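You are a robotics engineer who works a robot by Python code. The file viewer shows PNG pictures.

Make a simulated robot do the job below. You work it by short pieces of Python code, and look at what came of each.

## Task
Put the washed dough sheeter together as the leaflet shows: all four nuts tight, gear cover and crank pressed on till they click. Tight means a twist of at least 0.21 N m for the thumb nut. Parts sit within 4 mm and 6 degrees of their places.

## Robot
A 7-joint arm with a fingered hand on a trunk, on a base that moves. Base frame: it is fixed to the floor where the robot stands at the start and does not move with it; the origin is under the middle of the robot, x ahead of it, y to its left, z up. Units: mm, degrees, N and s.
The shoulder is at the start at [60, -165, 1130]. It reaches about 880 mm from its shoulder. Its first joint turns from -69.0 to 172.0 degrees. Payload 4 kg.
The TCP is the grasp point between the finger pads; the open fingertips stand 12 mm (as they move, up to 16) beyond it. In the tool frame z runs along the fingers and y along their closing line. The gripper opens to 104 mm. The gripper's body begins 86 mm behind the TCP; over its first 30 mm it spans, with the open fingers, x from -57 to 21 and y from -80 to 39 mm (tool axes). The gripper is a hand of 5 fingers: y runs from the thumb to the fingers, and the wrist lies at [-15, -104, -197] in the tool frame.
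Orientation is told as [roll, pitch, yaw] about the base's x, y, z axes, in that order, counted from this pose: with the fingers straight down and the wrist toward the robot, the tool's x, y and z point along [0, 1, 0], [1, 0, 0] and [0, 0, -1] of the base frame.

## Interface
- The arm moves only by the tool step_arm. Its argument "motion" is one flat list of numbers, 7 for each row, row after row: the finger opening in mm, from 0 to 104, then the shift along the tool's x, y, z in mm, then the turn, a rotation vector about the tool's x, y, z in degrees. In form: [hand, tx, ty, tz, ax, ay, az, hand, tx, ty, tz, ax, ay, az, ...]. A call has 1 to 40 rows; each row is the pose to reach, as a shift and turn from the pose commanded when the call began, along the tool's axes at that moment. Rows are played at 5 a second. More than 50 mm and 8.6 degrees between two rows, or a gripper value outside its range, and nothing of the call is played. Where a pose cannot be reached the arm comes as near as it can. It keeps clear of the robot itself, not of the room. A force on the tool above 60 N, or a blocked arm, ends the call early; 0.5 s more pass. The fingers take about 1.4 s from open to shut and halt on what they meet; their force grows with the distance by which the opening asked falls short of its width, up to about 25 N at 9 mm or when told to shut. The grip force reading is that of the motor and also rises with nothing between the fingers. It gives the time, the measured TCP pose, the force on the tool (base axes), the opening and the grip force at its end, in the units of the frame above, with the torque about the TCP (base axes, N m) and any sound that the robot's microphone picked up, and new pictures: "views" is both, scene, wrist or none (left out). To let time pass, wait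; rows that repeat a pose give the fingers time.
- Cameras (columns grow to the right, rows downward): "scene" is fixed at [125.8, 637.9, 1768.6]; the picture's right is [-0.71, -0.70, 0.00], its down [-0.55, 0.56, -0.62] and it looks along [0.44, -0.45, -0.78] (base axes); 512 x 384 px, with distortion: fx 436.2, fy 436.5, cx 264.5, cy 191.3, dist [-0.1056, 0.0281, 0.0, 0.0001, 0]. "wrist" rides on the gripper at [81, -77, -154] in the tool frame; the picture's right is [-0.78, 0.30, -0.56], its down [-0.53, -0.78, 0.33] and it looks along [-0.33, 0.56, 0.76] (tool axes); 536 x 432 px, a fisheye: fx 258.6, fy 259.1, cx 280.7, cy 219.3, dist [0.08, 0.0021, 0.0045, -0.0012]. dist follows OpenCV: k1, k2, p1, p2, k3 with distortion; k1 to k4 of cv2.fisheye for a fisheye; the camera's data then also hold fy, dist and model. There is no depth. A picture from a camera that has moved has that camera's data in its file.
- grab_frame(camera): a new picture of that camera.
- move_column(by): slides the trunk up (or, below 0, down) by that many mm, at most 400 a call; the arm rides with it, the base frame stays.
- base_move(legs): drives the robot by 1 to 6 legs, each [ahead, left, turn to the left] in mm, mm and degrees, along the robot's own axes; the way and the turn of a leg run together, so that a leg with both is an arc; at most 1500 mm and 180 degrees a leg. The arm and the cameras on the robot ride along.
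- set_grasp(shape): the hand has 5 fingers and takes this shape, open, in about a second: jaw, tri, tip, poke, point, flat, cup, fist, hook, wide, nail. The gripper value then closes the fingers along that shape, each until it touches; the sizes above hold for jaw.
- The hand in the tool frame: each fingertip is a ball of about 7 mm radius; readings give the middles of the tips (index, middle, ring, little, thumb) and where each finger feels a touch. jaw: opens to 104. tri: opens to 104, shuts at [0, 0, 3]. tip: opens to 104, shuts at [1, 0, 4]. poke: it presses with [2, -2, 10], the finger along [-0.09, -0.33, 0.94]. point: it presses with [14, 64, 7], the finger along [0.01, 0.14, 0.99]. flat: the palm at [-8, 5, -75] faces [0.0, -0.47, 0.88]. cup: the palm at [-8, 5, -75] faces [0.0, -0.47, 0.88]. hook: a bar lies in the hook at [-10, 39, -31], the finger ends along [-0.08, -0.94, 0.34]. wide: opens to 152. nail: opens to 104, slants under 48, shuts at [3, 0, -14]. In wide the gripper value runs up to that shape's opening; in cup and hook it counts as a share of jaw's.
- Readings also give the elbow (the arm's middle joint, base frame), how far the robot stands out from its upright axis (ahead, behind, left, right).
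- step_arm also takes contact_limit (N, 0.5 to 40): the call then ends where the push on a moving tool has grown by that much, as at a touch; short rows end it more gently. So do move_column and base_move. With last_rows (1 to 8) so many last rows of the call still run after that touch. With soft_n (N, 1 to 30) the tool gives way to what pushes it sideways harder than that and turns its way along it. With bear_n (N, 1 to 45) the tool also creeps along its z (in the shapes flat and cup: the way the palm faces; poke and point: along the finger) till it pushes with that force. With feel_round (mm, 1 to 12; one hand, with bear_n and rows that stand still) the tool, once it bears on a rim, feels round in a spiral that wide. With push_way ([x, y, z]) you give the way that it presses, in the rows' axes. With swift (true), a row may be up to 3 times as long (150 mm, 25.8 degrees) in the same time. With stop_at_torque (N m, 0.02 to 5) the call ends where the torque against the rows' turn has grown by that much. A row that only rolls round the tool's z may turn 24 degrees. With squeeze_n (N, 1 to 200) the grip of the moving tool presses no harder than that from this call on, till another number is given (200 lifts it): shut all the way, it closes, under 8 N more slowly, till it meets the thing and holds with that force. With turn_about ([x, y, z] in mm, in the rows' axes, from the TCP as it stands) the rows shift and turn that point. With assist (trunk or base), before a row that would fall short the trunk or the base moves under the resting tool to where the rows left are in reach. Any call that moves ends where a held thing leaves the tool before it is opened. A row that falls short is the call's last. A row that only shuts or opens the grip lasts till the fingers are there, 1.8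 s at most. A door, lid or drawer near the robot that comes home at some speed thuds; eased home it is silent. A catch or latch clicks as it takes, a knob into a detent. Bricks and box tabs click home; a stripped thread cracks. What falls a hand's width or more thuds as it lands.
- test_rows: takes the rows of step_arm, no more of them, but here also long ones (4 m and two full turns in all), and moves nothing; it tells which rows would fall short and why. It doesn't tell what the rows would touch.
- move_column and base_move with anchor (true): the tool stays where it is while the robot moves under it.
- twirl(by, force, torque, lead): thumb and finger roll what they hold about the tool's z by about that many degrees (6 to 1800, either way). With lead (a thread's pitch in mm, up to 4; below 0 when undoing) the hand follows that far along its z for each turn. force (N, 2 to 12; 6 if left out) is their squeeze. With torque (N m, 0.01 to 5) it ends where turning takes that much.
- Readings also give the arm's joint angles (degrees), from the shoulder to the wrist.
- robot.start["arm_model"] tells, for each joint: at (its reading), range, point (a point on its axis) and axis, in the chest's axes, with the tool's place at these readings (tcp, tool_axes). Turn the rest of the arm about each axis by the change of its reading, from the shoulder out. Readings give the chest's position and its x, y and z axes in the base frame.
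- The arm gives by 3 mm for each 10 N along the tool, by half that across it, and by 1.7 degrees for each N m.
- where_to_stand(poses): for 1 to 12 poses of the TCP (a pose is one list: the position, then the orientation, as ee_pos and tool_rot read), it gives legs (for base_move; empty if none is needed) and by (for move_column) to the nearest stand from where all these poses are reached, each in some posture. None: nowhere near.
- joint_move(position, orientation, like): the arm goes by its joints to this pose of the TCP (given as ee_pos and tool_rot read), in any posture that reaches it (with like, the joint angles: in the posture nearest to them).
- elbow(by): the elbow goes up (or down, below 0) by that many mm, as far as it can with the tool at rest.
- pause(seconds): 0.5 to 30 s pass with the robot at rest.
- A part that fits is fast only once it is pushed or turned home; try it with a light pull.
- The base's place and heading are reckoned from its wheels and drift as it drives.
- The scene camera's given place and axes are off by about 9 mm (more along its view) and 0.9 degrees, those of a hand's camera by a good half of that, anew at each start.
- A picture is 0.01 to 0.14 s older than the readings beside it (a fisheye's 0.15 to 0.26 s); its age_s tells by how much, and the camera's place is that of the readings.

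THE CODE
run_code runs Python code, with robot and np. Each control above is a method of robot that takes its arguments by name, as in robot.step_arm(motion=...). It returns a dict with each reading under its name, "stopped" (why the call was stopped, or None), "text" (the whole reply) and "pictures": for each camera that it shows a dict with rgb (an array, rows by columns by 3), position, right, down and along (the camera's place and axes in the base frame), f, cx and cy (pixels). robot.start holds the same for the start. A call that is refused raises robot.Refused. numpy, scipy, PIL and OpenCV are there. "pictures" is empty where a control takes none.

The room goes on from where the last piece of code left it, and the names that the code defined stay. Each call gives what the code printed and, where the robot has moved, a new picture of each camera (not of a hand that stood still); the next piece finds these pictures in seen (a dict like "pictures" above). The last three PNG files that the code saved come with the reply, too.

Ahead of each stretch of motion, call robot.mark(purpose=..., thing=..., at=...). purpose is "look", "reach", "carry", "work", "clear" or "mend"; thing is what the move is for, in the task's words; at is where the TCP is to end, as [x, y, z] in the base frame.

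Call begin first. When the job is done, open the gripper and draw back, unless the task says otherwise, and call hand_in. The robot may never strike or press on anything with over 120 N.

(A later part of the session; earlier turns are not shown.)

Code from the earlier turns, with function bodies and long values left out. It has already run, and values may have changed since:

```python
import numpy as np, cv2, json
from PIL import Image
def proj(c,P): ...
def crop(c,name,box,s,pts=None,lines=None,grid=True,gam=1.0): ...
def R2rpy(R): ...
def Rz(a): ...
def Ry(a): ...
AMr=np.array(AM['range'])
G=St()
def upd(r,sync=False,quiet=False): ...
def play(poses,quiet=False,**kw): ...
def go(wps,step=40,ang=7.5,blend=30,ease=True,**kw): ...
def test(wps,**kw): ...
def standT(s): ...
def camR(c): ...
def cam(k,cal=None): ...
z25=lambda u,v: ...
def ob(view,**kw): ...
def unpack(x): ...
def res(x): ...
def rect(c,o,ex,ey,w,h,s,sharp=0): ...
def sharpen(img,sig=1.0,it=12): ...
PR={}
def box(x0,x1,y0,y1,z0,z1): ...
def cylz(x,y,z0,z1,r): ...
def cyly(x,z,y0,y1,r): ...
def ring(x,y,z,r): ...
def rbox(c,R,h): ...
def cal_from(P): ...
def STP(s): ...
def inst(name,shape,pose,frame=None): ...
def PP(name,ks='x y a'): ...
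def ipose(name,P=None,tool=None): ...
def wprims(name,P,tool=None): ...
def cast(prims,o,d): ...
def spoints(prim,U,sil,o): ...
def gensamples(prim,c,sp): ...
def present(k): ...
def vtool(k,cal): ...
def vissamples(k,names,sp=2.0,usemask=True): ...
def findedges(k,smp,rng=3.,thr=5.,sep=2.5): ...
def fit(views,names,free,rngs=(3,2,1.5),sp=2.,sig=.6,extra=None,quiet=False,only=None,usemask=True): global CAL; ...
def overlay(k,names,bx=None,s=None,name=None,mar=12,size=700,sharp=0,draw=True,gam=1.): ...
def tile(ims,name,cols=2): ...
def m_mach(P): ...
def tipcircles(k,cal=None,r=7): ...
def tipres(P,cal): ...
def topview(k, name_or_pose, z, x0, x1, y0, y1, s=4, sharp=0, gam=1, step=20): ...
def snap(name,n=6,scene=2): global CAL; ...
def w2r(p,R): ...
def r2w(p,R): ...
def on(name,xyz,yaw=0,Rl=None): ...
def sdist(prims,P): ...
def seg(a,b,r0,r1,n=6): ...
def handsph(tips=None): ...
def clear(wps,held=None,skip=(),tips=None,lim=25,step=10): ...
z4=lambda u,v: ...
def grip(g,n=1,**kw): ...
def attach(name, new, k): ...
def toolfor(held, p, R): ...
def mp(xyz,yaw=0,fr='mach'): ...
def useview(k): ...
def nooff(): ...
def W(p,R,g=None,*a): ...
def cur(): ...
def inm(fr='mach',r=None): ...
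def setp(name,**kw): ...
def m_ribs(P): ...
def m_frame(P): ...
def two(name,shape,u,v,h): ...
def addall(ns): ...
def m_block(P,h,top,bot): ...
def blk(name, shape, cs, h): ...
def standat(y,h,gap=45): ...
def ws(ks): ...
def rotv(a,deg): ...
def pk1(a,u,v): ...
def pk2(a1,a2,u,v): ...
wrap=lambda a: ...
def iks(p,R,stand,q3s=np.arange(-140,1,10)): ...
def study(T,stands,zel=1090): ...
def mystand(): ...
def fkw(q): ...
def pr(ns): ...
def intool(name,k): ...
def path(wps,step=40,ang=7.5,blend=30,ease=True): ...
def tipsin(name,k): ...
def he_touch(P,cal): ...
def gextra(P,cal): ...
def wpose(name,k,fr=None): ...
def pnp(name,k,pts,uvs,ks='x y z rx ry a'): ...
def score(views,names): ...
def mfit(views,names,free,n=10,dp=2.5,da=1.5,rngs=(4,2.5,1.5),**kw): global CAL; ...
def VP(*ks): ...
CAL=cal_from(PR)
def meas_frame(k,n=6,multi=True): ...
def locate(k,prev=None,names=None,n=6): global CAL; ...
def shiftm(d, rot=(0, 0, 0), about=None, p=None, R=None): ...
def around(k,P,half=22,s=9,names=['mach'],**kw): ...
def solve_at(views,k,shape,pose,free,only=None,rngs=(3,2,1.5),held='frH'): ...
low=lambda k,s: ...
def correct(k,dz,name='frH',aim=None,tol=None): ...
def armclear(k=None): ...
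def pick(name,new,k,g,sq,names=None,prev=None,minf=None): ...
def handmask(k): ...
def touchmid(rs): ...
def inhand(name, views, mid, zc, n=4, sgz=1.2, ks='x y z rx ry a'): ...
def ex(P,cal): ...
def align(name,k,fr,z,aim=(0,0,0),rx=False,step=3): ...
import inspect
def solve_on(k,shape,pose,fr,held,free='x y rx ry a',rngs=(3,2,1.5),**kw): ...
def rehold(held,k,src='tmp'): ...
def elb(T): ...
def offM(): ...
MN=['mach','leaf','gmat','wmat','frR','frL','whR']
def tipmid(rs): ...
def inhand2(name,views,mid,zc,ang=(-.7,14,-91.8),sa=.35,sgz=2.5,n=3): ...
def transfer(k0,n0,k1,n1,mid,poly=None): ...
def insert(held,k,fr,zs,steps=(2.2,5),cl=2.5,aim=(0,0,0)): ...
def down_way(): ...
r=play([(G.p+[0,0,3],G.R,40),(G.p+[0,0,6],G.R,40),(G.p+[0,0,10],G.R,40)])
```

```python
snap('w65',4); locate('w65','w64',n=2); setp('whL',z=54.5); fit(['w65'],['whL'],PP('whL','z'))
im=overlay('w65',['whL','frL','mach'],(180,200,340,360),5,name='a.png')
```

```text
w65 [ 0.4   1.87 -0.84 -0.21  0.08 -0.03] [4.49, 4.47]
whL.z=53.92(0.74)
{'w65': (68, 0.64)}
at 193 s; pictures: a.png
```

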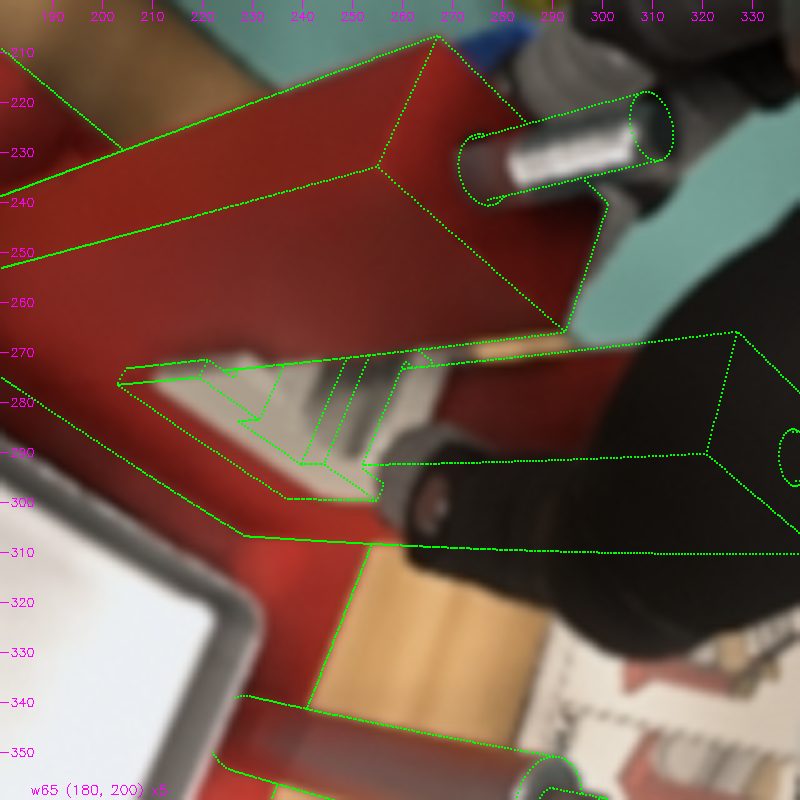

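```python
r=robot.pause(seconds=0.5); upd(r)
snap('w65',4); locate('w65','w64',n=2); setp('whL',z=54.5); fit(['w65'],['whL'],PP('whL','z'))
im=overlay('w65',['whL','frL','mach'],(180,200,340,360),5,name='a.png')
im=overlay('w65',['whL','frL','mach'],(190,250,290,320),9,name='b.png',draw=False,sharp=1,gam=.7)
```

```text
time_s:193.2 | ee_pos:[599.1, 207.0, 956.9] | tool_rot:[-12.9, -0.6, 80.6] | ft_force:[0.3, 0.1, -0.3] | torque:[-0.01, 0.03, -0.01] | finger_gap:39.6 | grip_force:0.2 | joint angles:[96.0, 73.3, -93.7, 123.7, 110.8, -55.4, -50.5]   {'mean force': [-0.07, 0.68, -0.37]}
w65 [ 0.55  1.33 -0.48 -0.17  0.06 -0.01] [4.68, 4.67]
whL.z=55.18(0.35)
{'w65': (120, 0.31)}
at 193 s; pictures: scene, wrist, a.png, b.png
```

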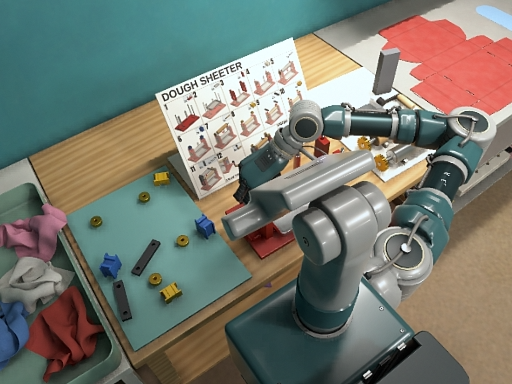

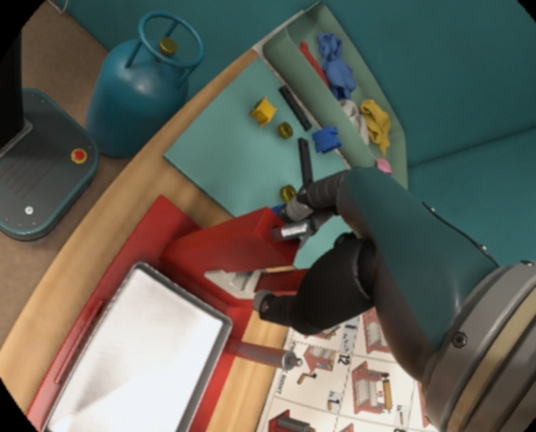

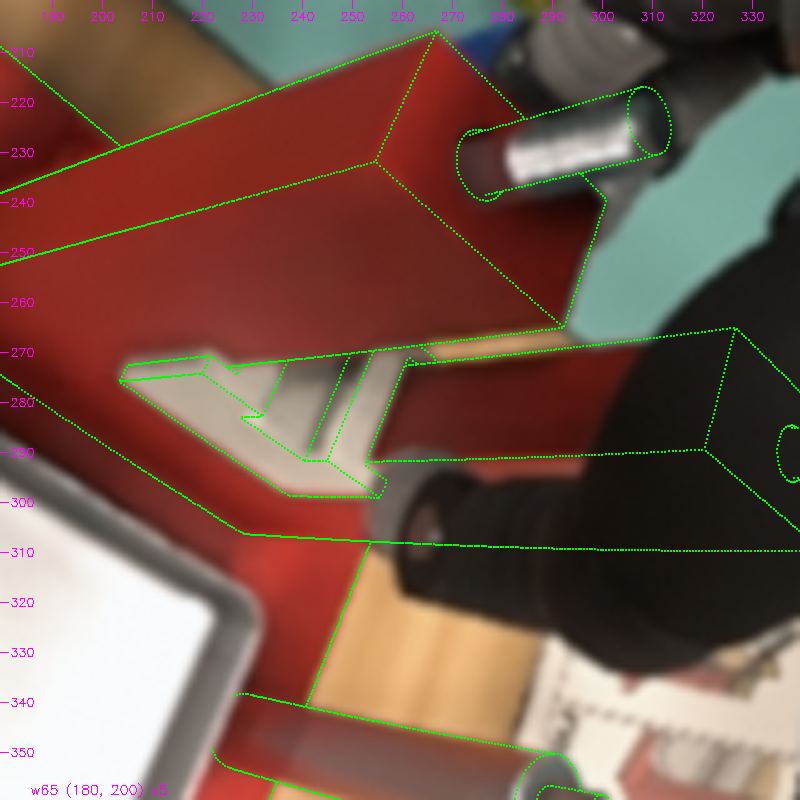

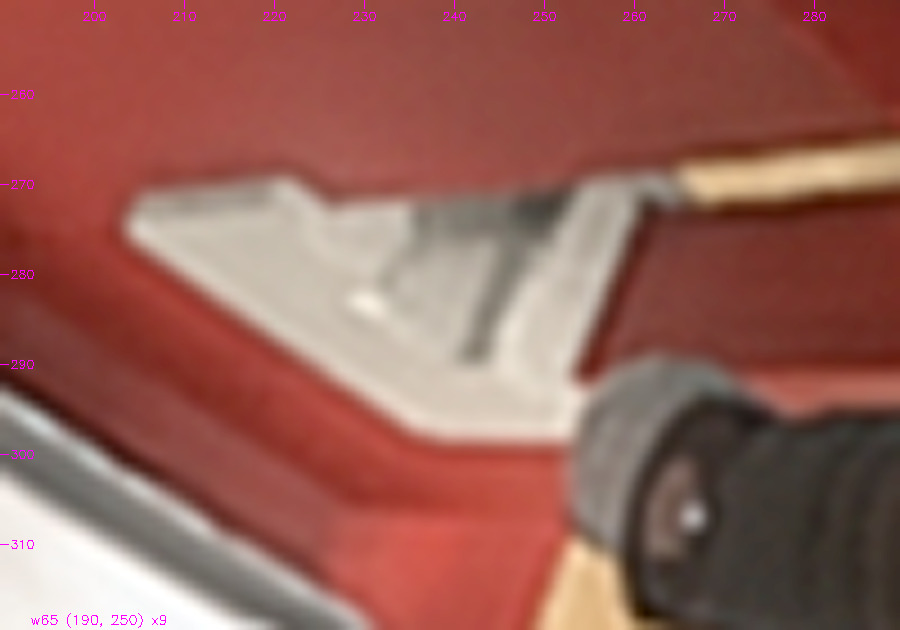

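```python
setp('whL',z=55); setp('whR',z=55); MN=MN+['whL']
nooff()
pr(PP('steel','x y z rx ry a')); pr(PP('wood','x y z rx ry a'))
for pit in(0,-6,-12):
    T={'pick%d'%pit:on('steel',(0,11,-3.5),Rl=Ry(-pit)),'top%d'%pit:on('mach',(0,11,215),Rl=Ry(-pit)),'seat%d'%pit:on('mach',(0,11,76),Rl=Ry(-pit))}
    for k,(p,R) in T.items():
        c=[x for x in iks(p,R,mystand()) if x[0][5]<0 and x[0][4]>0 and x[2][2]>1090]
        print(k,np.round(p+R@[-15,-104,-197]),[(np.round(x[0]).astype(int).tolist(),round(x[1])) for x in sorted(c,key=lambda x:-x[1])[:2]])
print(AMr)
ks=[k for k in G.views if 'steel' in G.views[k].get('inst',[])]
for k in G.views:
    try:
        c=cam(k); P=ipose('steel')[0]; d=P-c['position']; uv=proj(c,P)[0]
        if np.linalg.norm(d)<520 and 0<uv[0]<536 and 0<uv[1]<432: print(k,round(np.linalg.norm(d)),uv.round())
    except Exception as e: pass
```

```text
steel.x=462.12 steel.y=-301.55 steel.z=855.39 steel.rx=0.00 steel.ry=0.00 steel.a=-12.34
wood.x=539.10 wood.y=-325.91 wood.z=857.17 wood.rx=0.00 wood.ry=0.00 wood.a=-12.40
pick0 [ 360. -283. 1049.] [([82, 102, -100, 74, 121, -41, -40], 43), ([67, 101, -90, 74, 126, -39, -42], 38)]
top0 [ 477.  111. 1246.] [([150, 79, -130, 134, 80, -75, 55], 10), ([141, 81, -120, 134, 80, -77, 55], 10)]
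seat0 [ 477.  111. 1107.] [([131, 82, -140, 138, 52, -61, 67], 6), ([122, 83, -130, 138, 52, -63, 66], 6)]
pick-6 [ 380. -288. 1059.] [([71, 99, -90, 72, 117, -47, -35], 47), ([84, 99, -100, 72, 113, -48, -34], 47)]
top-6 [ 498.  107. 1256.] [([149, 76, -130, 130, 87, -77, 53], 14), ([140, 77, -120, 130, 86, -79, 53], 14)]
seat-6 [ 498.  107. 1117.] [([123, 80, -130, 134, 62, -64, 62], 10), ([114, 81, -120, 134, 61, -66, 61], 10)]
pick-12 [ 402. -292. 1066.] [([74, 96, -90, 69, 110, -54, -31], 51), ([63, 96, -80, 69, 112, -53, -32], 51)]
top-12 [ 520.  102. 1263.] [([139, 74, -120, 125, 91, -81, 51], 19), ([131, 75, -110, 125, 90, -84, 51], 19)]
seat-12 [ 520.  102. 1124.] [([124, 76, -130, 130, 70, -65, 59], 14), ([115, 77, -120, 130, 69, -68, 58], 14)]
[[ -66.  170.]
 [ -23.  147.]
 [-147.  147.]
 [   2.  144.]
 [-164.  164.]
 [-115.  115.]
 [-172.  172.]]
w11 518 [476. 403.]
w12 519 [476. 399.]
w36 504 [242. 363.]
at 193 s; pictures: none, as the robot has not moved
```

```python
a=overlay('S:w56',['steel','wood'],(345,85,470,185),7,draw=False,sharp=.8)
Image.fromarray(a).save('a.png')
Image.fromarray(crop(G.views['w36']['rgb'],None,(120,250,400,432),3.5)).save('b.png')
import os; print([f for f in os.listdir('.') if f.endswith('.png')])
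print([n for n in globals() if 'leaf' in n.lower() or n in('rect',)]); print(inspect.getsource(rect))
```

```text
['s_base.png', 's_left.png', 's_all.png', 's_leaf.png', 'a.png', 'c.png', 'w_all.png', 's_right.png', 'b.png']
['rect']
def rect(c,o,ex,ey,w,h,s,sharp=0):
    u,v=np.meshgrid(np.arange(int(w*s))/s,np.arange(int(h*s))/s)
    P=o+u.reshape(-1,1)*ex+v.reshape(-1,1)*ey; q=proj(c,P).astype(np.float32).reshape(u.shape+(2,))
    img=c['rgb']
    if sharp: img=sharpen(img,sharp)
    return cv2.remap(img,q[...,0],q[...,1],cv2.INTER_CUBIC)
at 193 s; pictures: a.png, b.png
```

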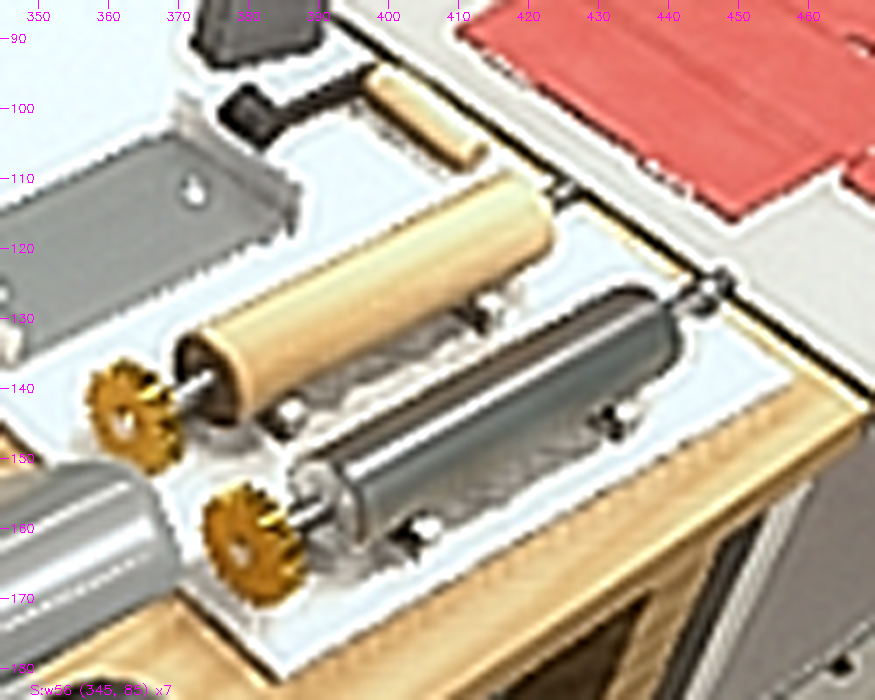

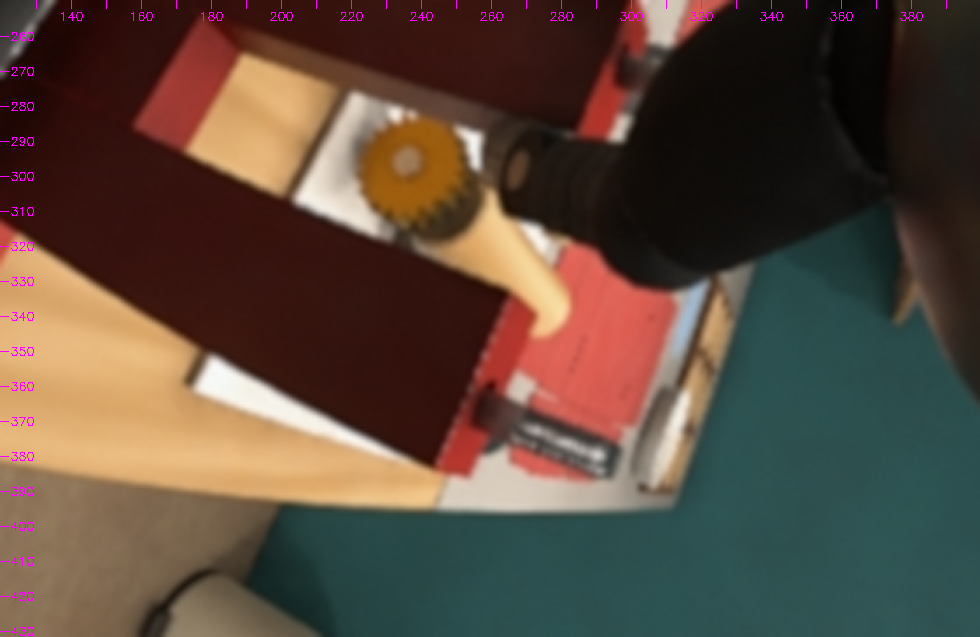

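```python
p,R=ipose('leaf'); print(p,R)
best=[]
for k in G.views:
    try:
        c=cam(k); P=p+R@[0,0,PR['lh']/2]; d=P-c['position']; uv=proj(c,P)[0]
        best.append((k,round(np.linalg.norm(d)),uv.round().tolist(),round(float(np.degrees(np.arccos(abs(d@R[:,0])/np.linalg.norm(d)))))))
    except Exception as e: pass
print(best)
```

```text
[741.86  45.1  826.29] [[ 0.86  0.18  0.48]
 [-0.15  0.98 -0.09]
 [-0.49 -0.    0.87]]
[('w0', 797, [364.0, 124.0], 13), ('w1', 640, [324.0, 121.0], 14), ('w2', 478, [252.0, 112.0], 9), ('w3', 348, [85.0, 110.0], 39), ('w4', 285, [-178.0, 0.0], 75), ('w5', 266, [-193.0, -103.0], 79), ('w6', 265, [-194.0, -105.0], 79), ('w7', 295, [-207.0, -113.0], 80), ('w8', 295, [-206.0, -113.0], 80), ('w9', 302, [-193.0, -54.0], 77), ('w10', 354, [398.0, 75.0], 25), ('w11', 348, [412.0, 67.0], 27), ('w12', 349, [413.0, 64.0], 27), ('w13', 365, [370.0, 97.0], 19), ('w14', 468, [290.0, 162.0], 18), ('w15', 709, [422.0, 273.0], 51), ('w16', 452, [332.0, 524.0], 51), ('w17', 410, [392.0, 558.0], 54), ('w18', 411, [392.0, 555.0], 54), ('w19', 422, [375.0, 548.0], 53), ('w20', 424, [366.0, 545.0], 55), ('w21', 414, [380.0, 559.0], 52), ('w22', 449, [355.0, 573.0], 57), ('w23', 429, [383.0, 592.0], 59), ('w24', 429, [381.0, 592.0], 59), ('w25', 429, [380.0, 591.0], 59), ('w26', 489, [268.0, 512.0], 61), ('w27', 488, [267.0, 509.0], 62), ('w28', 493, [252.0, 503.0], 60), ('w29', 493, [252.0, 503.0], 60), ('w30', 409, [182.0, 62.0], 18), ('w31', 394, [189.0, 59.0], 18), ('w32', 391, [193.0, 57.0], 17), ('w33', 391, [193.0, 57.0], 17), ('w34', 382, [201.0, 55.0], 16), ('w35', 333, [256.0, 46.0], 13), ('w36', 301, [321.0, 41.0], 20), ('w37', 328, [-58.0, 726.0], 61), ('w38', 312, [-51.0, 805.0], 68), ('w39', 310, [-50.0, 805.0], 68), ('w40', 317, [-89.0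, 757.0], 66), ('w41', 485, [239.0, 174.0], 40), ('w42', 483, [244.0, 176.0], 40), ('w43', 481, [242.0, 174.0], 40), ('w44', 478, [244.0, 174.0], 40), ('w45', 469, [252.0, 172.0], 41), ('w46', 413, [340.0, 185.0], 48), ('w47', 481, [366.0, 623.0], 36), ('w48', 474, [413.0, 646.0], 40), ('w49', 473, [417.0, 647.0], 41), ('w50', 435, [365.0, 301.0], 23), ('w51', 437, [370.0, 292.0], 23), ('w52', 436, [373.0, 293.0], 23), ('w53', 426, [386.0, 296.0], 24), ('w54', 413, [409.0, 295.0], 26), ('w55', 414, [408.0, 296.0], 26), ('w56', 462, [277.0, 734.0], 64), ('w57', 457, [336.0, 764.0], 68), ('w58', 456, [337.0, 766.0], 68), ('w59', 403, [334.0, 443.0], 8), ('w60', 400, [340.0, 445.0], 8), ('w61', 399, [344.0, 447.0], 8), ('w62', 397, [345.0, 447.0], 8), ('w63', 377, [382.0, 459.0], 13), ('w64', 380, [375.0, 457.0], 12), ('w65', 380, [375.0, 457.0], 12)]
at 193 s; pictures: none, as the robot has not moved
```

View /tmp/s_leaf.png

```text
The path /tmp/s_leaf.png does not exist. Please provide a valid path.
```

```python
def leafimg(k,s=3.2,sharp=1.0):
    p,R=ipose('leaf'); return rect(cam(k),p+R@[0,PR['lw'],PR['lh']],-R[:,1],-R[:,2],2*PR['lw'],PR['lh'],s,sharp)
Image.fromarray(leafimg('w3')).save('a.png'); Image.fromarray(leafimg('w35')).save('b.png'); Image.fromarray(leafimg('w2')).save('c.png')
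```

```text
at 193 s; pictures: a.png, b.png, c.png
```

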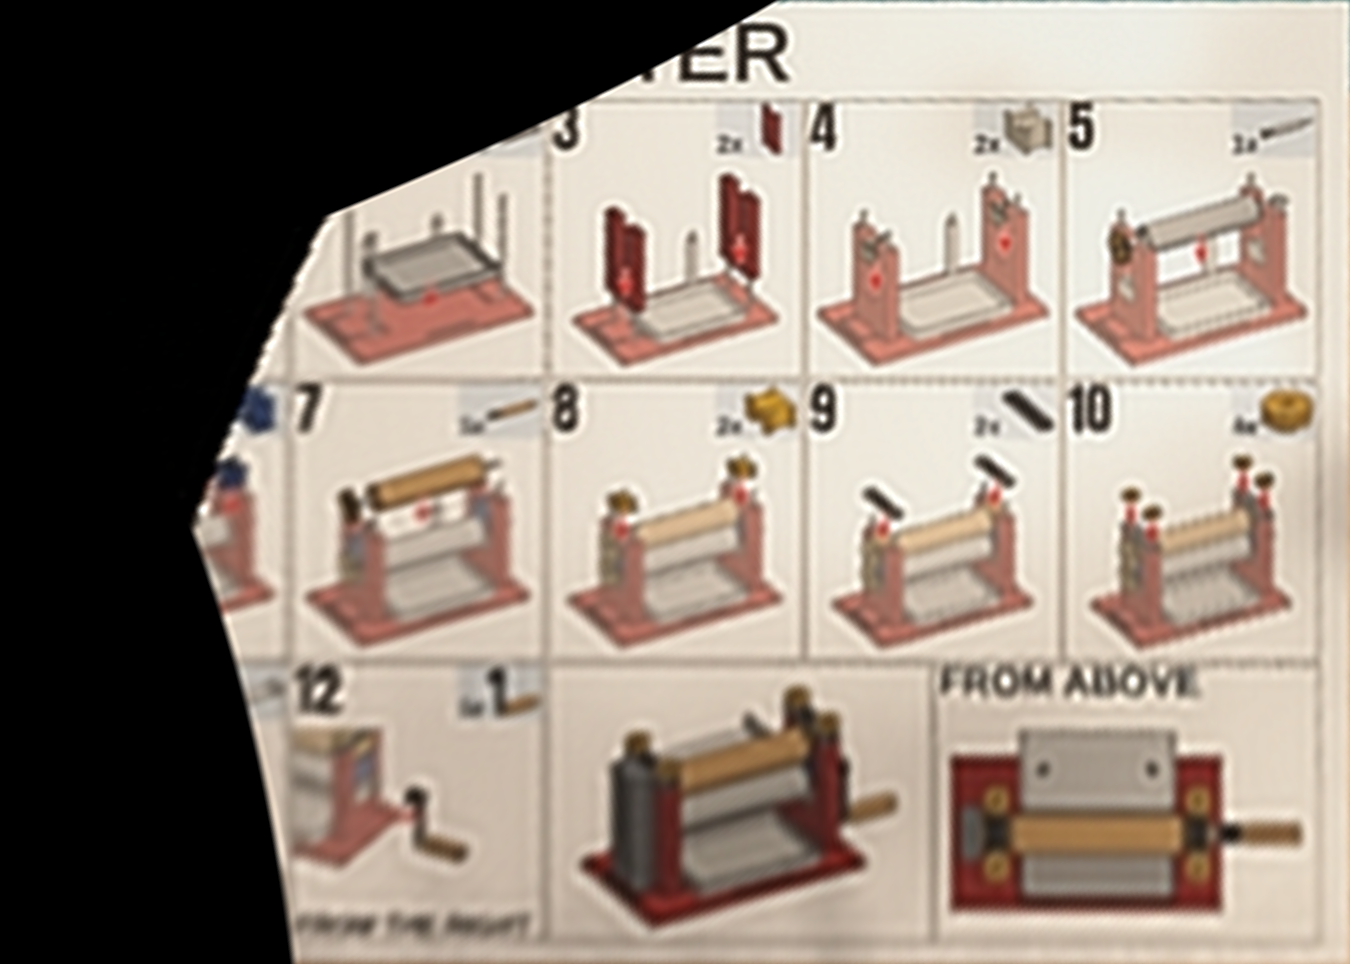

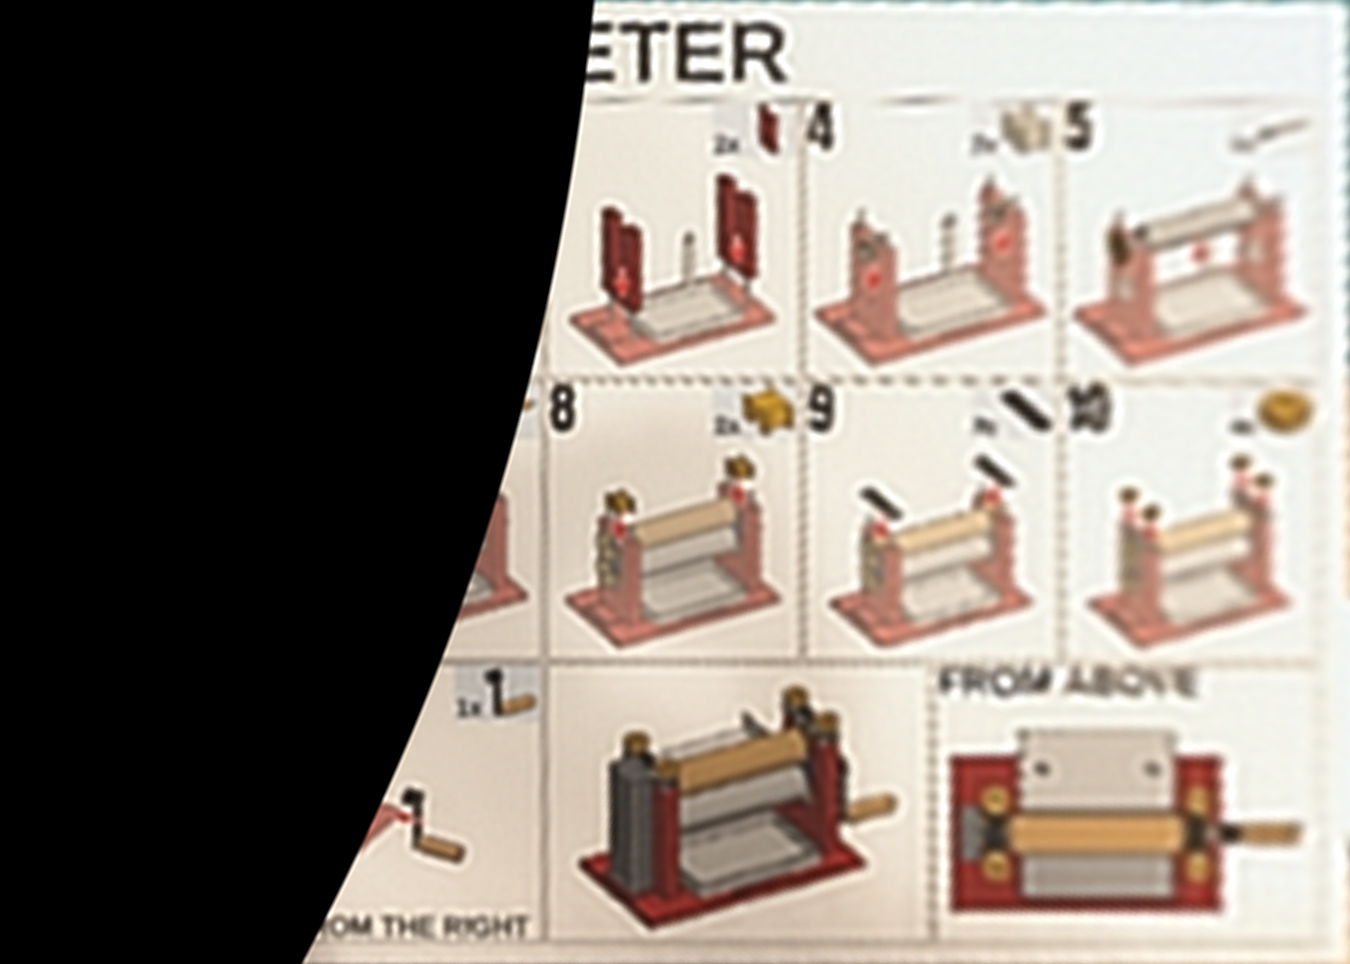

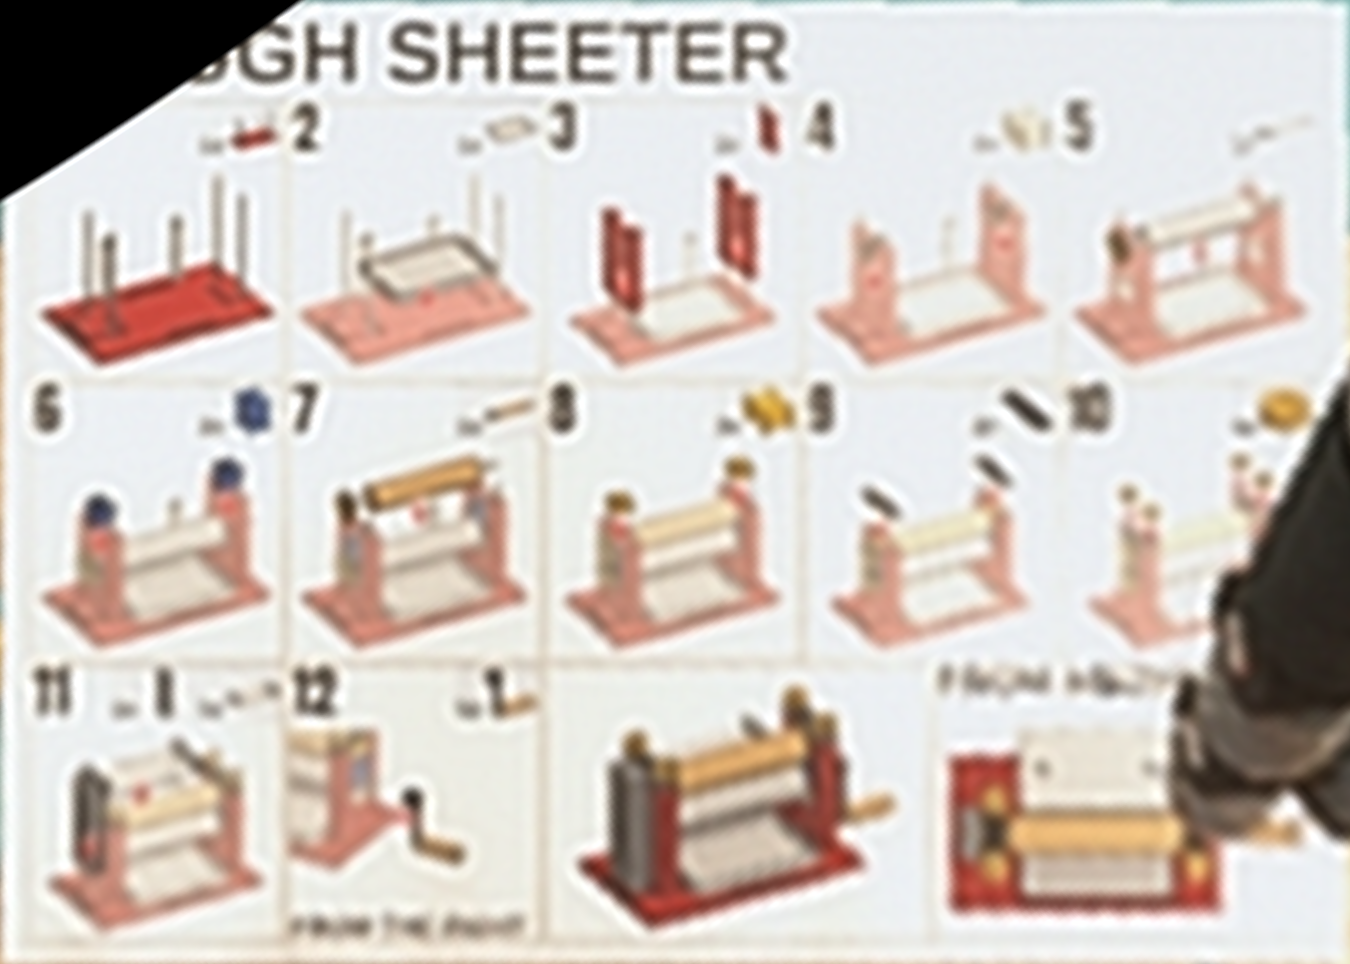

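```python
nooff()
RT=Ry(5)
g=on('steel',(0,11,-3.5),Rl=RT); pre=(g[0]+[0,0,85],g[1]); print(R2rpy(g[1]), g[0]+g[1]@[-15,-104,-197])
Rm=on('mach',(0,0,0),Rl=Rz(20))[1]
wps=[(G.p+[0,0,95],G.R,40),W(np.array([500,-110,1050.]),Rm,40),W(*pre,40)]
test(wps); clear(wps,lim=25)
robot.mark(purpose='reach',thing='steel roller',at=list(map(float,W(*g)[0])))
```

```text
[  0.     5.   -12.34] [ 376.83 -286.98 1057.21]
every row is in reach
fingertips at the last pose, as now bent (base frame): [[492.0, -285.0, 932.0], [488.0, -302.0, 932.0], [458.0, -312.0, 995.0], [454.0, -322.0, 1002.0], [436.0, -282.0, 937.0]]
clearance {'mach/fing': (20.9, '1/65'), 'frL/fing': (12.5, '1/65'), 'frL/thumb': (14.4, '1/65')}
at 193 s; pictures: scene, wrist
```

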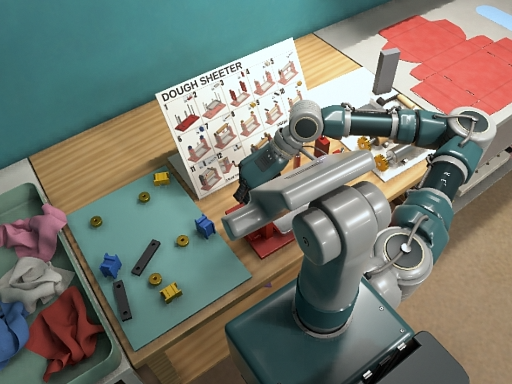

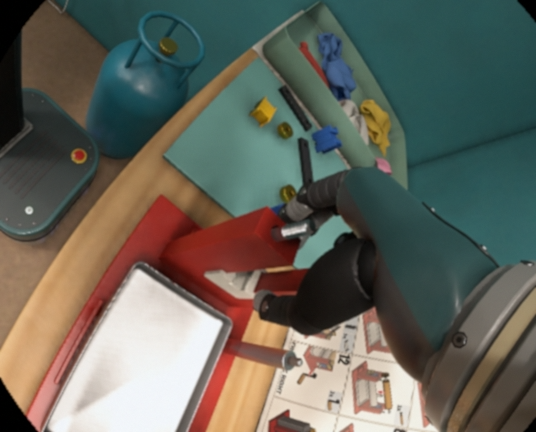

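```python
r=go(wps,step=40)
r=robot.set_grasp(shape='jaw'); upd(r); G.grip=104
print(r['elbow'],armclear(),r['fingertips'])
RML=['wmat','steel','wood','feed','cover','mach','frR','leaf']
snap('w66',6); locate('w66',None,RML,n=6)
im=overlay('w66',RML,(0,0,536,432),2,name='a.png')
```

```text
time_s:198.1 | ee_pos:[464.5, -287.5, 938.9] | tool_rot:[0.2, 5.0, -12.0] | ft_force:[-0.3, 0.2, -0.5] | torque:[0.01, 0.01, -0.03] | finger_gap:39.6 | grip_force:0.0 | joint angles:[98.4, 100.7, -94.1, 73.7, 101.8, -64.7, -28.1]   {"joints allow a turn about the tool's z of": [180.0, -60.0]}
time_s:199.0 | ee_pos:[464.6, -287.5, 938.8] | tool_rot:[0.2, 5.0, -12.0] | ft_force:[1.0, 0.2, 0.4] | torque:[-0.01, 0.01, 0.03] | finger_gap:95.9 | grip_force:0.0 | joint angles:[98.4, 100.7, -94.1, 73.6, 101.8, -64.7, -28.1]   
[133.6, -68.9, 1130.9] {} [[6.1, 56.4, 3.6], [-10.7, 58.1, 4.7], [-27.5, 51.0, 0.8], [-43.1, 48.4, -14.6], [0.0, -58.6, 2.0]]
w66 [-6.27 -1.74  1.05  0.11  0.4  -0.28] [5.45, 4.22, 4.2, 3.59, 3.39, 3.33]
at 199 s; pictures: scene, wrist, a.png
```

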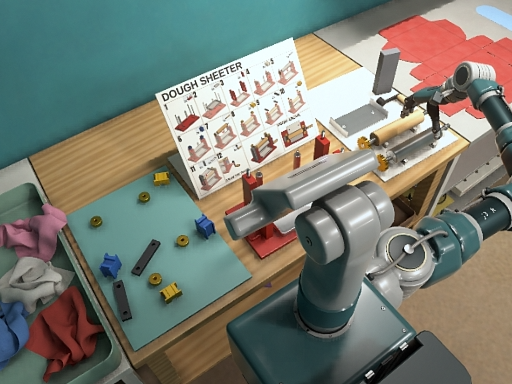

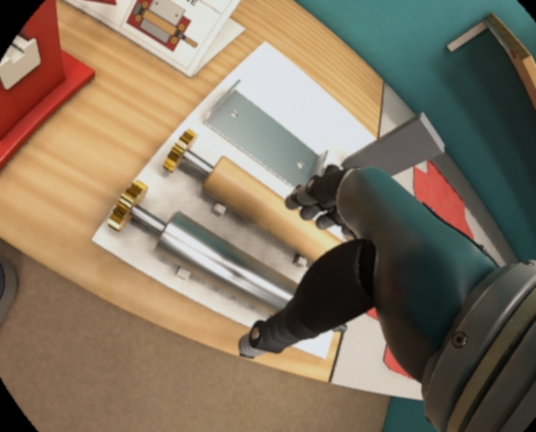

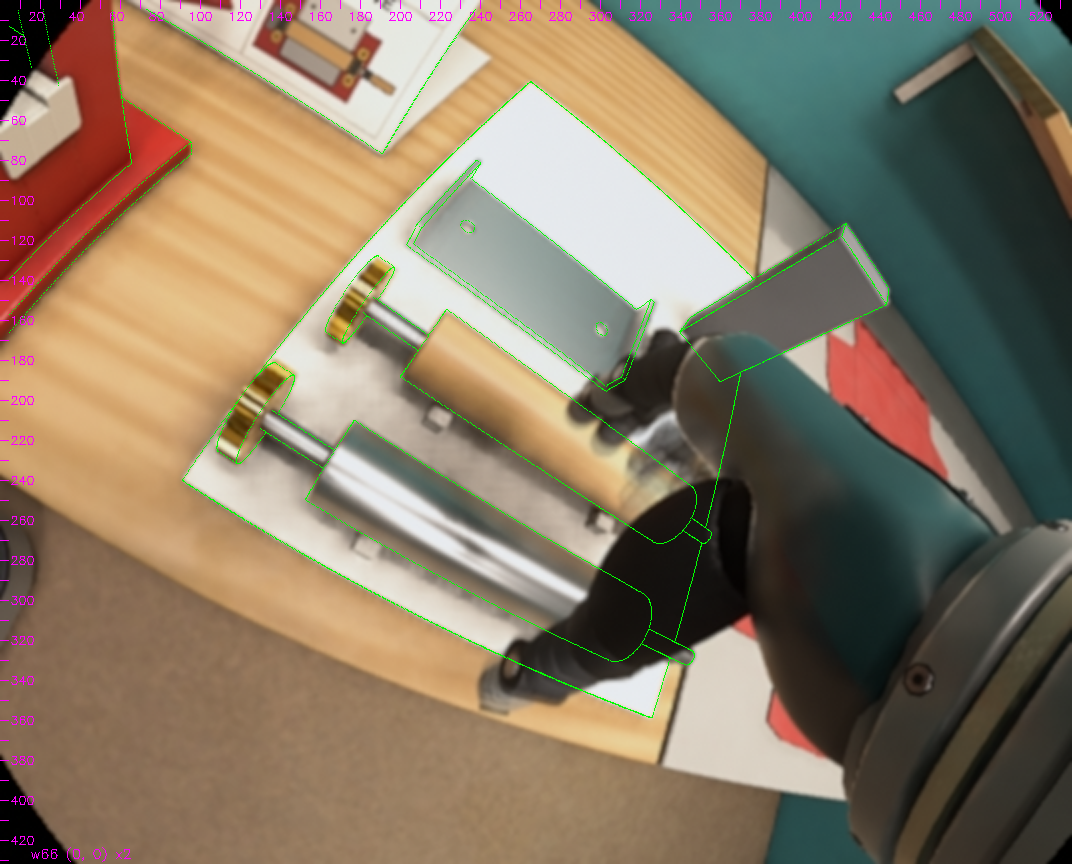

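```python
snap('w66',6); 
fit(['w66','w11','w12','w2','w3','S'],['steel','wood','wmat','feed'],PP('steel','x y z a')+PP('wood','x y z a')+['Rr','Rl','ar','g0','g1','gr']+VP('w66'),rngs=(2,1.5))
tile([overlay('w66',['steel','wood'],(95,115,255,275),5,sharp=1,draw=d) for d in(True,False)],'a.png')
im=overlay('w66',['steel','wood'],(300,290,370,350),10,sharp=1,name='b.png',draw=False)
```

```text
steel.x=462.30(0.19) steel.y=-301.38(0.47) steel.z=855.08(0.54) steel.a=-12.39(0.09) wood.x=539.05(0.19) wood.y=-326.42(0.47) wood.z=856.18(0.34) wood.a=-12.27(0.11) Rr=22.11(0.09) Rl=92.88(0.45) ar=6.05(0.15) g0=128.52(0.48) g1=139.21(0.49) gr=24.17(0.24) v_w66_0=-6.21(0.13) v_w66_1=-1.94(0.27) v_w66_2=0.96(0.31) v_w66_3=0.09(0.09) v_w66_4=0.43(0.05) v_w66_5=-0.22(0.04)
{'w66': (1600, 0.2), 'w11': (77, 0.83), 'w12': (76, 0.95), 'w2': (508, 0.28), 'w3': (893, 0.29), 'S': (728, 0.33)}
at 202 s; pictures: a.png, b.png
```

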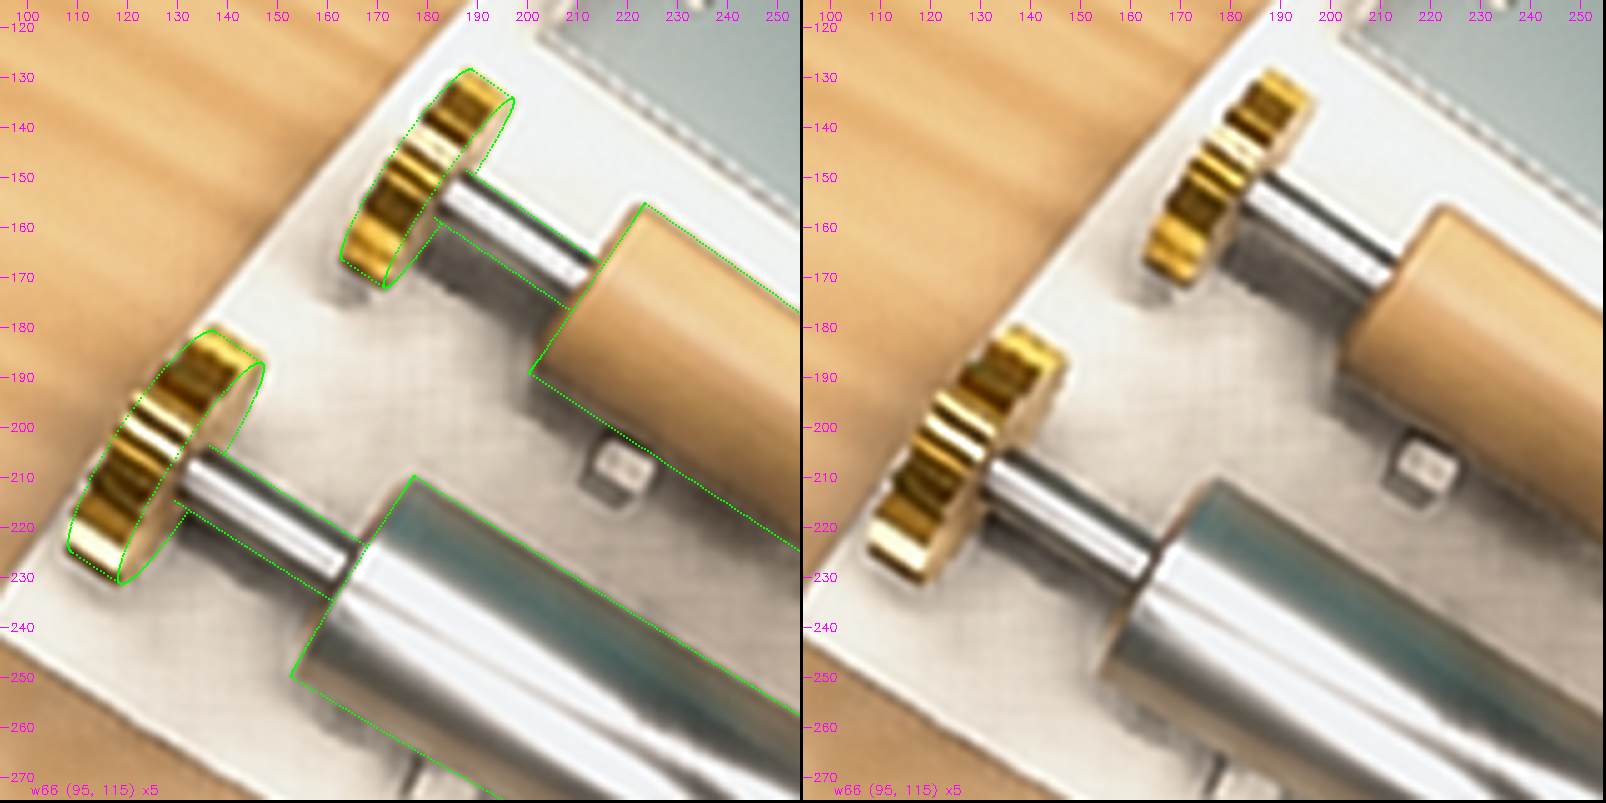

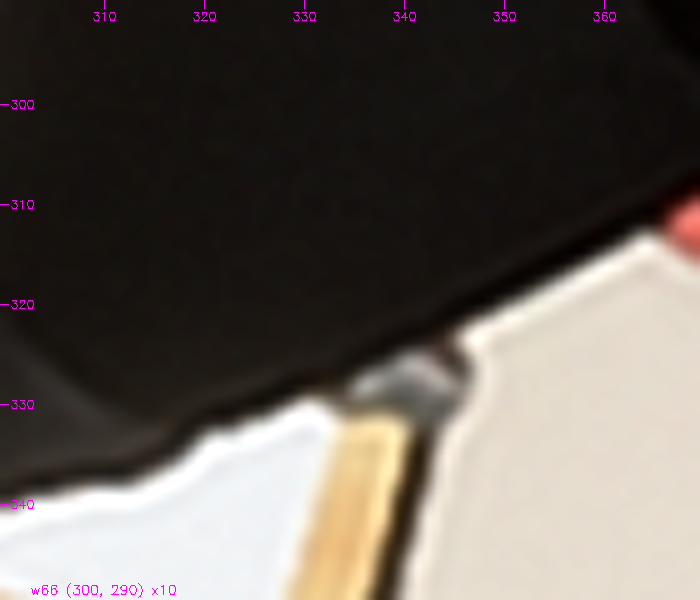

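```python
useview('w66')
g=on('steel',(0.5,11,-3.5),Rl=RT)
# wait rows let the fingers narrow while the hand sinks
wps=[W(g[0]+[0,0,45],g[1],64),W(*g,64)]
ps=path(wps,step=12); print(len(ps))
tips=[[6,39,3.6],[-11,39,4.3],[-27.5,39,0],[-43,38,-16],[0,-39,2.5]]
clear(wps,tips=tips,lim=15)
r=play(ps,contact_limit=5)
snap('w67',4); locate('w67','w66',RML,n=2); print(tipsin('steel','w67'))
im=overlay('w67',RML,(60,60,420,400),2.5,name='a.png')
```

```text
offset [-2.28 -1.71  2.13] [0.29 0.34 0.29]
9
clearance {'wmat/fing': (6.9, '9/9'), 'wmat/thumb': (14.4, '9/9'), 'wood/fing': (2.3, '9/9'), 'steel/fing': (11.9, '8/9'), 'steel/thumb': (7.4, '8/9')}
time_s:207.8 | ee_pos:[466.4, -286.5, 850.6] | tool_rot:[0.0, 4.5, -12.6] | ft_force:[-2.6, 0.7, 1.5] | torque:[-0.04, -0.07, -0.01] | finger_gap:62.8 | grip_force:0.2 | joint angles:[93.8, 99.7, -106.2, 72.9, 110.1, -49.0, -32.6]   {'touch': [None, [-10.8, 61.0, -19.1], None, None, None], "joints allow a turn about the tool's z of": [180.0, -50.0]}
w67 [-7.36 -2.02  1.67  0.14  0.32 -0.25] [5.56, 4.26]
[[ 37.02  16.36  -9.35]
 [ 36.36  -0.63 -10.42]
 [ 38.6  -16.24  -6.91]
 [ 40.39 -32.76   5.46]
 [-41.88   9.47  -2.09]]
at 208 s; pictures: scene, wrist, a.png
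```

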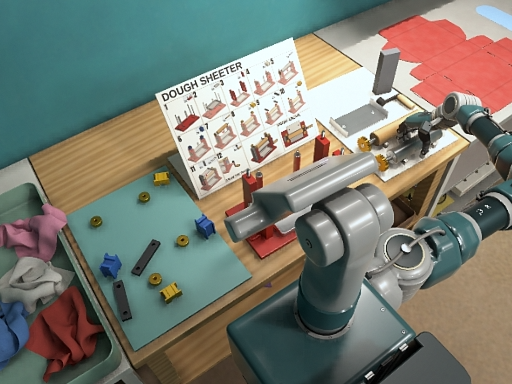

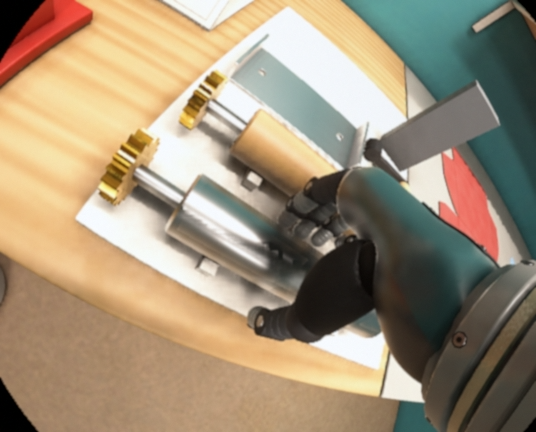

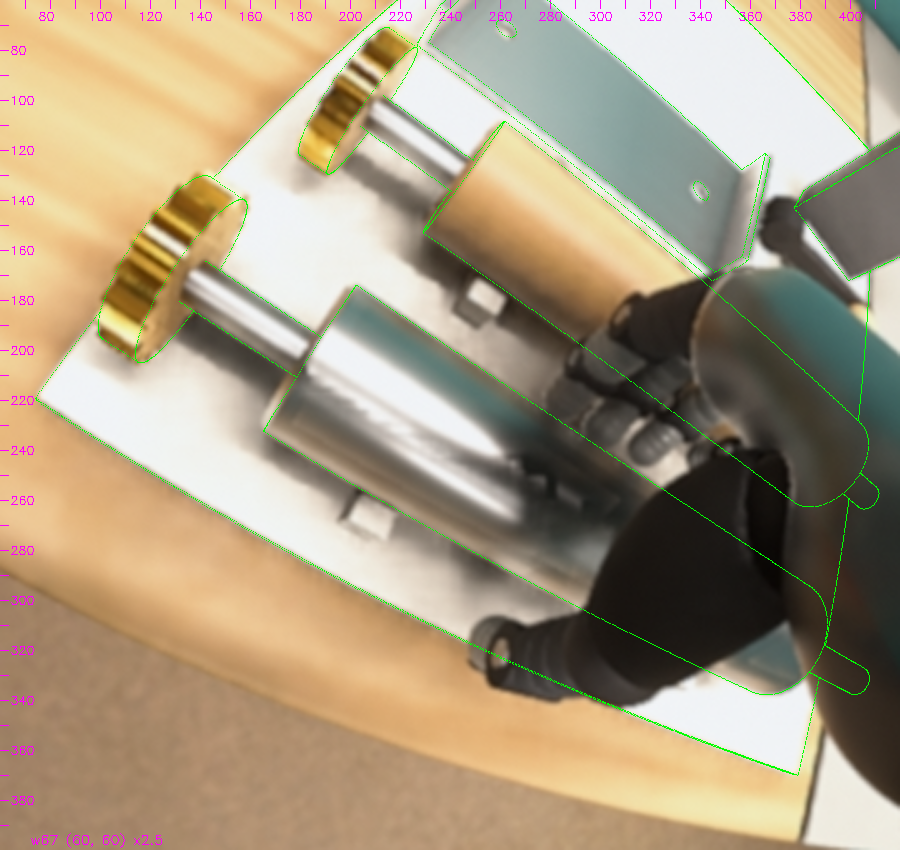

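```python
useview('w67')
p,R=cur(); d=ipose('steel')[1]@[1.8,0,0]
q=W(p+d,R,31)
r=play([(G.p,G.R,31),(G.p,G.R,31),q,q,q],squeeze_n=25)
if r['grip_force']<15: r=grip(31,3)
print(r['fingertips'])
snap('w68',4); locate('w68','w67',[n for n in RML if n!='steel'],n=1)
inst('steelg','steel',[PR['steel.'+a] for a in'x y z rx ry a'.split()]); G.views['w68']['inst']=[n if n!='steel' else 'steelg' for n in G.scene]
fit(['w68'],['steelg'],PP('steelg','x y z a'),rngs=(4,3,2)); print(tipsin('steelg','w68'))
im=overlay('w68',['steelg','wood'],(60,60,420,400),2.5,name='a.png')
```

```text
offset [-3.94 -1.84  2.71] [0.3  0.16 0.06]
time_s:210.1 | ee_pos:[468.6, -287.7, 850.0] | tool_rot:[-0.1, 4.7, -12.5] | ft_force:[-1.9, 0.8, -0.3] | torque:[0.01, 0.02, 0.0] | finger_gap:35.2 | grip_force:10.1 | joint angles:[93.7, 99.2, -106.4, 72.6, 110.1, -48.9, -32.5]   {'mean force': [-1.44, 1.1, -0.27], 'touch': [[5.3, 19.0, 1.3], [-10.7, 19.1, 0.8], [-27.5, 19.1, 0.7], [-42.5, 18.0, -10.8], [-0.4, -22.4, 1.1]], "joints allow a turn about the tool's z of": [180.0, -50.0]}
time_s:211.2 | ee_pos:[468.6, -287.6, 849.9] | tool_rot:[-0.1, 4.7, -12.5] | ft_force:[-2.4, 0.5, -0.2] | torque:[0.0, 0.02, -0.01] | finger_gap:34.9 | grip_force:10.5 | joint angles:[93.7, 99.3, -106.4, 72.7, 110.1, -48.8, -32.5]   {'mean force': [-2.14, 0.66, -0.03], 'touch': [[5.0, 19.5, 0.7], [-11.3, 18.0, 1.2], [-27.3, 18.9, -0.1], [-41.8, 17.9, -11.3], [0.1, -22.7, 1.0]], "joints allow a turn about the tool's z of": [180.0, -50.0]}
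[[6.1, 22.6, 3.9], [-11.2, 23.1, 4.2], [-27.3, 25.0, 0.2], [-42.7, 22.7, -11.9], [-0.1, -28.5, 3.2]]
w68 [-7.29 -1.55  0.29  0.13  0.26 -0.27] [5.7]
steelg.x=461.02(0.11) steelg.y=-301.48(0.08) steelg.z=856.47(0.28) steelg.a=-13.31(0.06)
{'w68': (484, 0.18)}
[[ 24.23  17.19 -12.85]
 [ 24.93  -0.1  -13.2 ]
 [ 27.38 -16.17  -9.39]
 [ 26.34 -31.59   2.86]
 [-26.53  10.34  -7.71]]
at 211 s; pictures: scene, wrist, a.png
```

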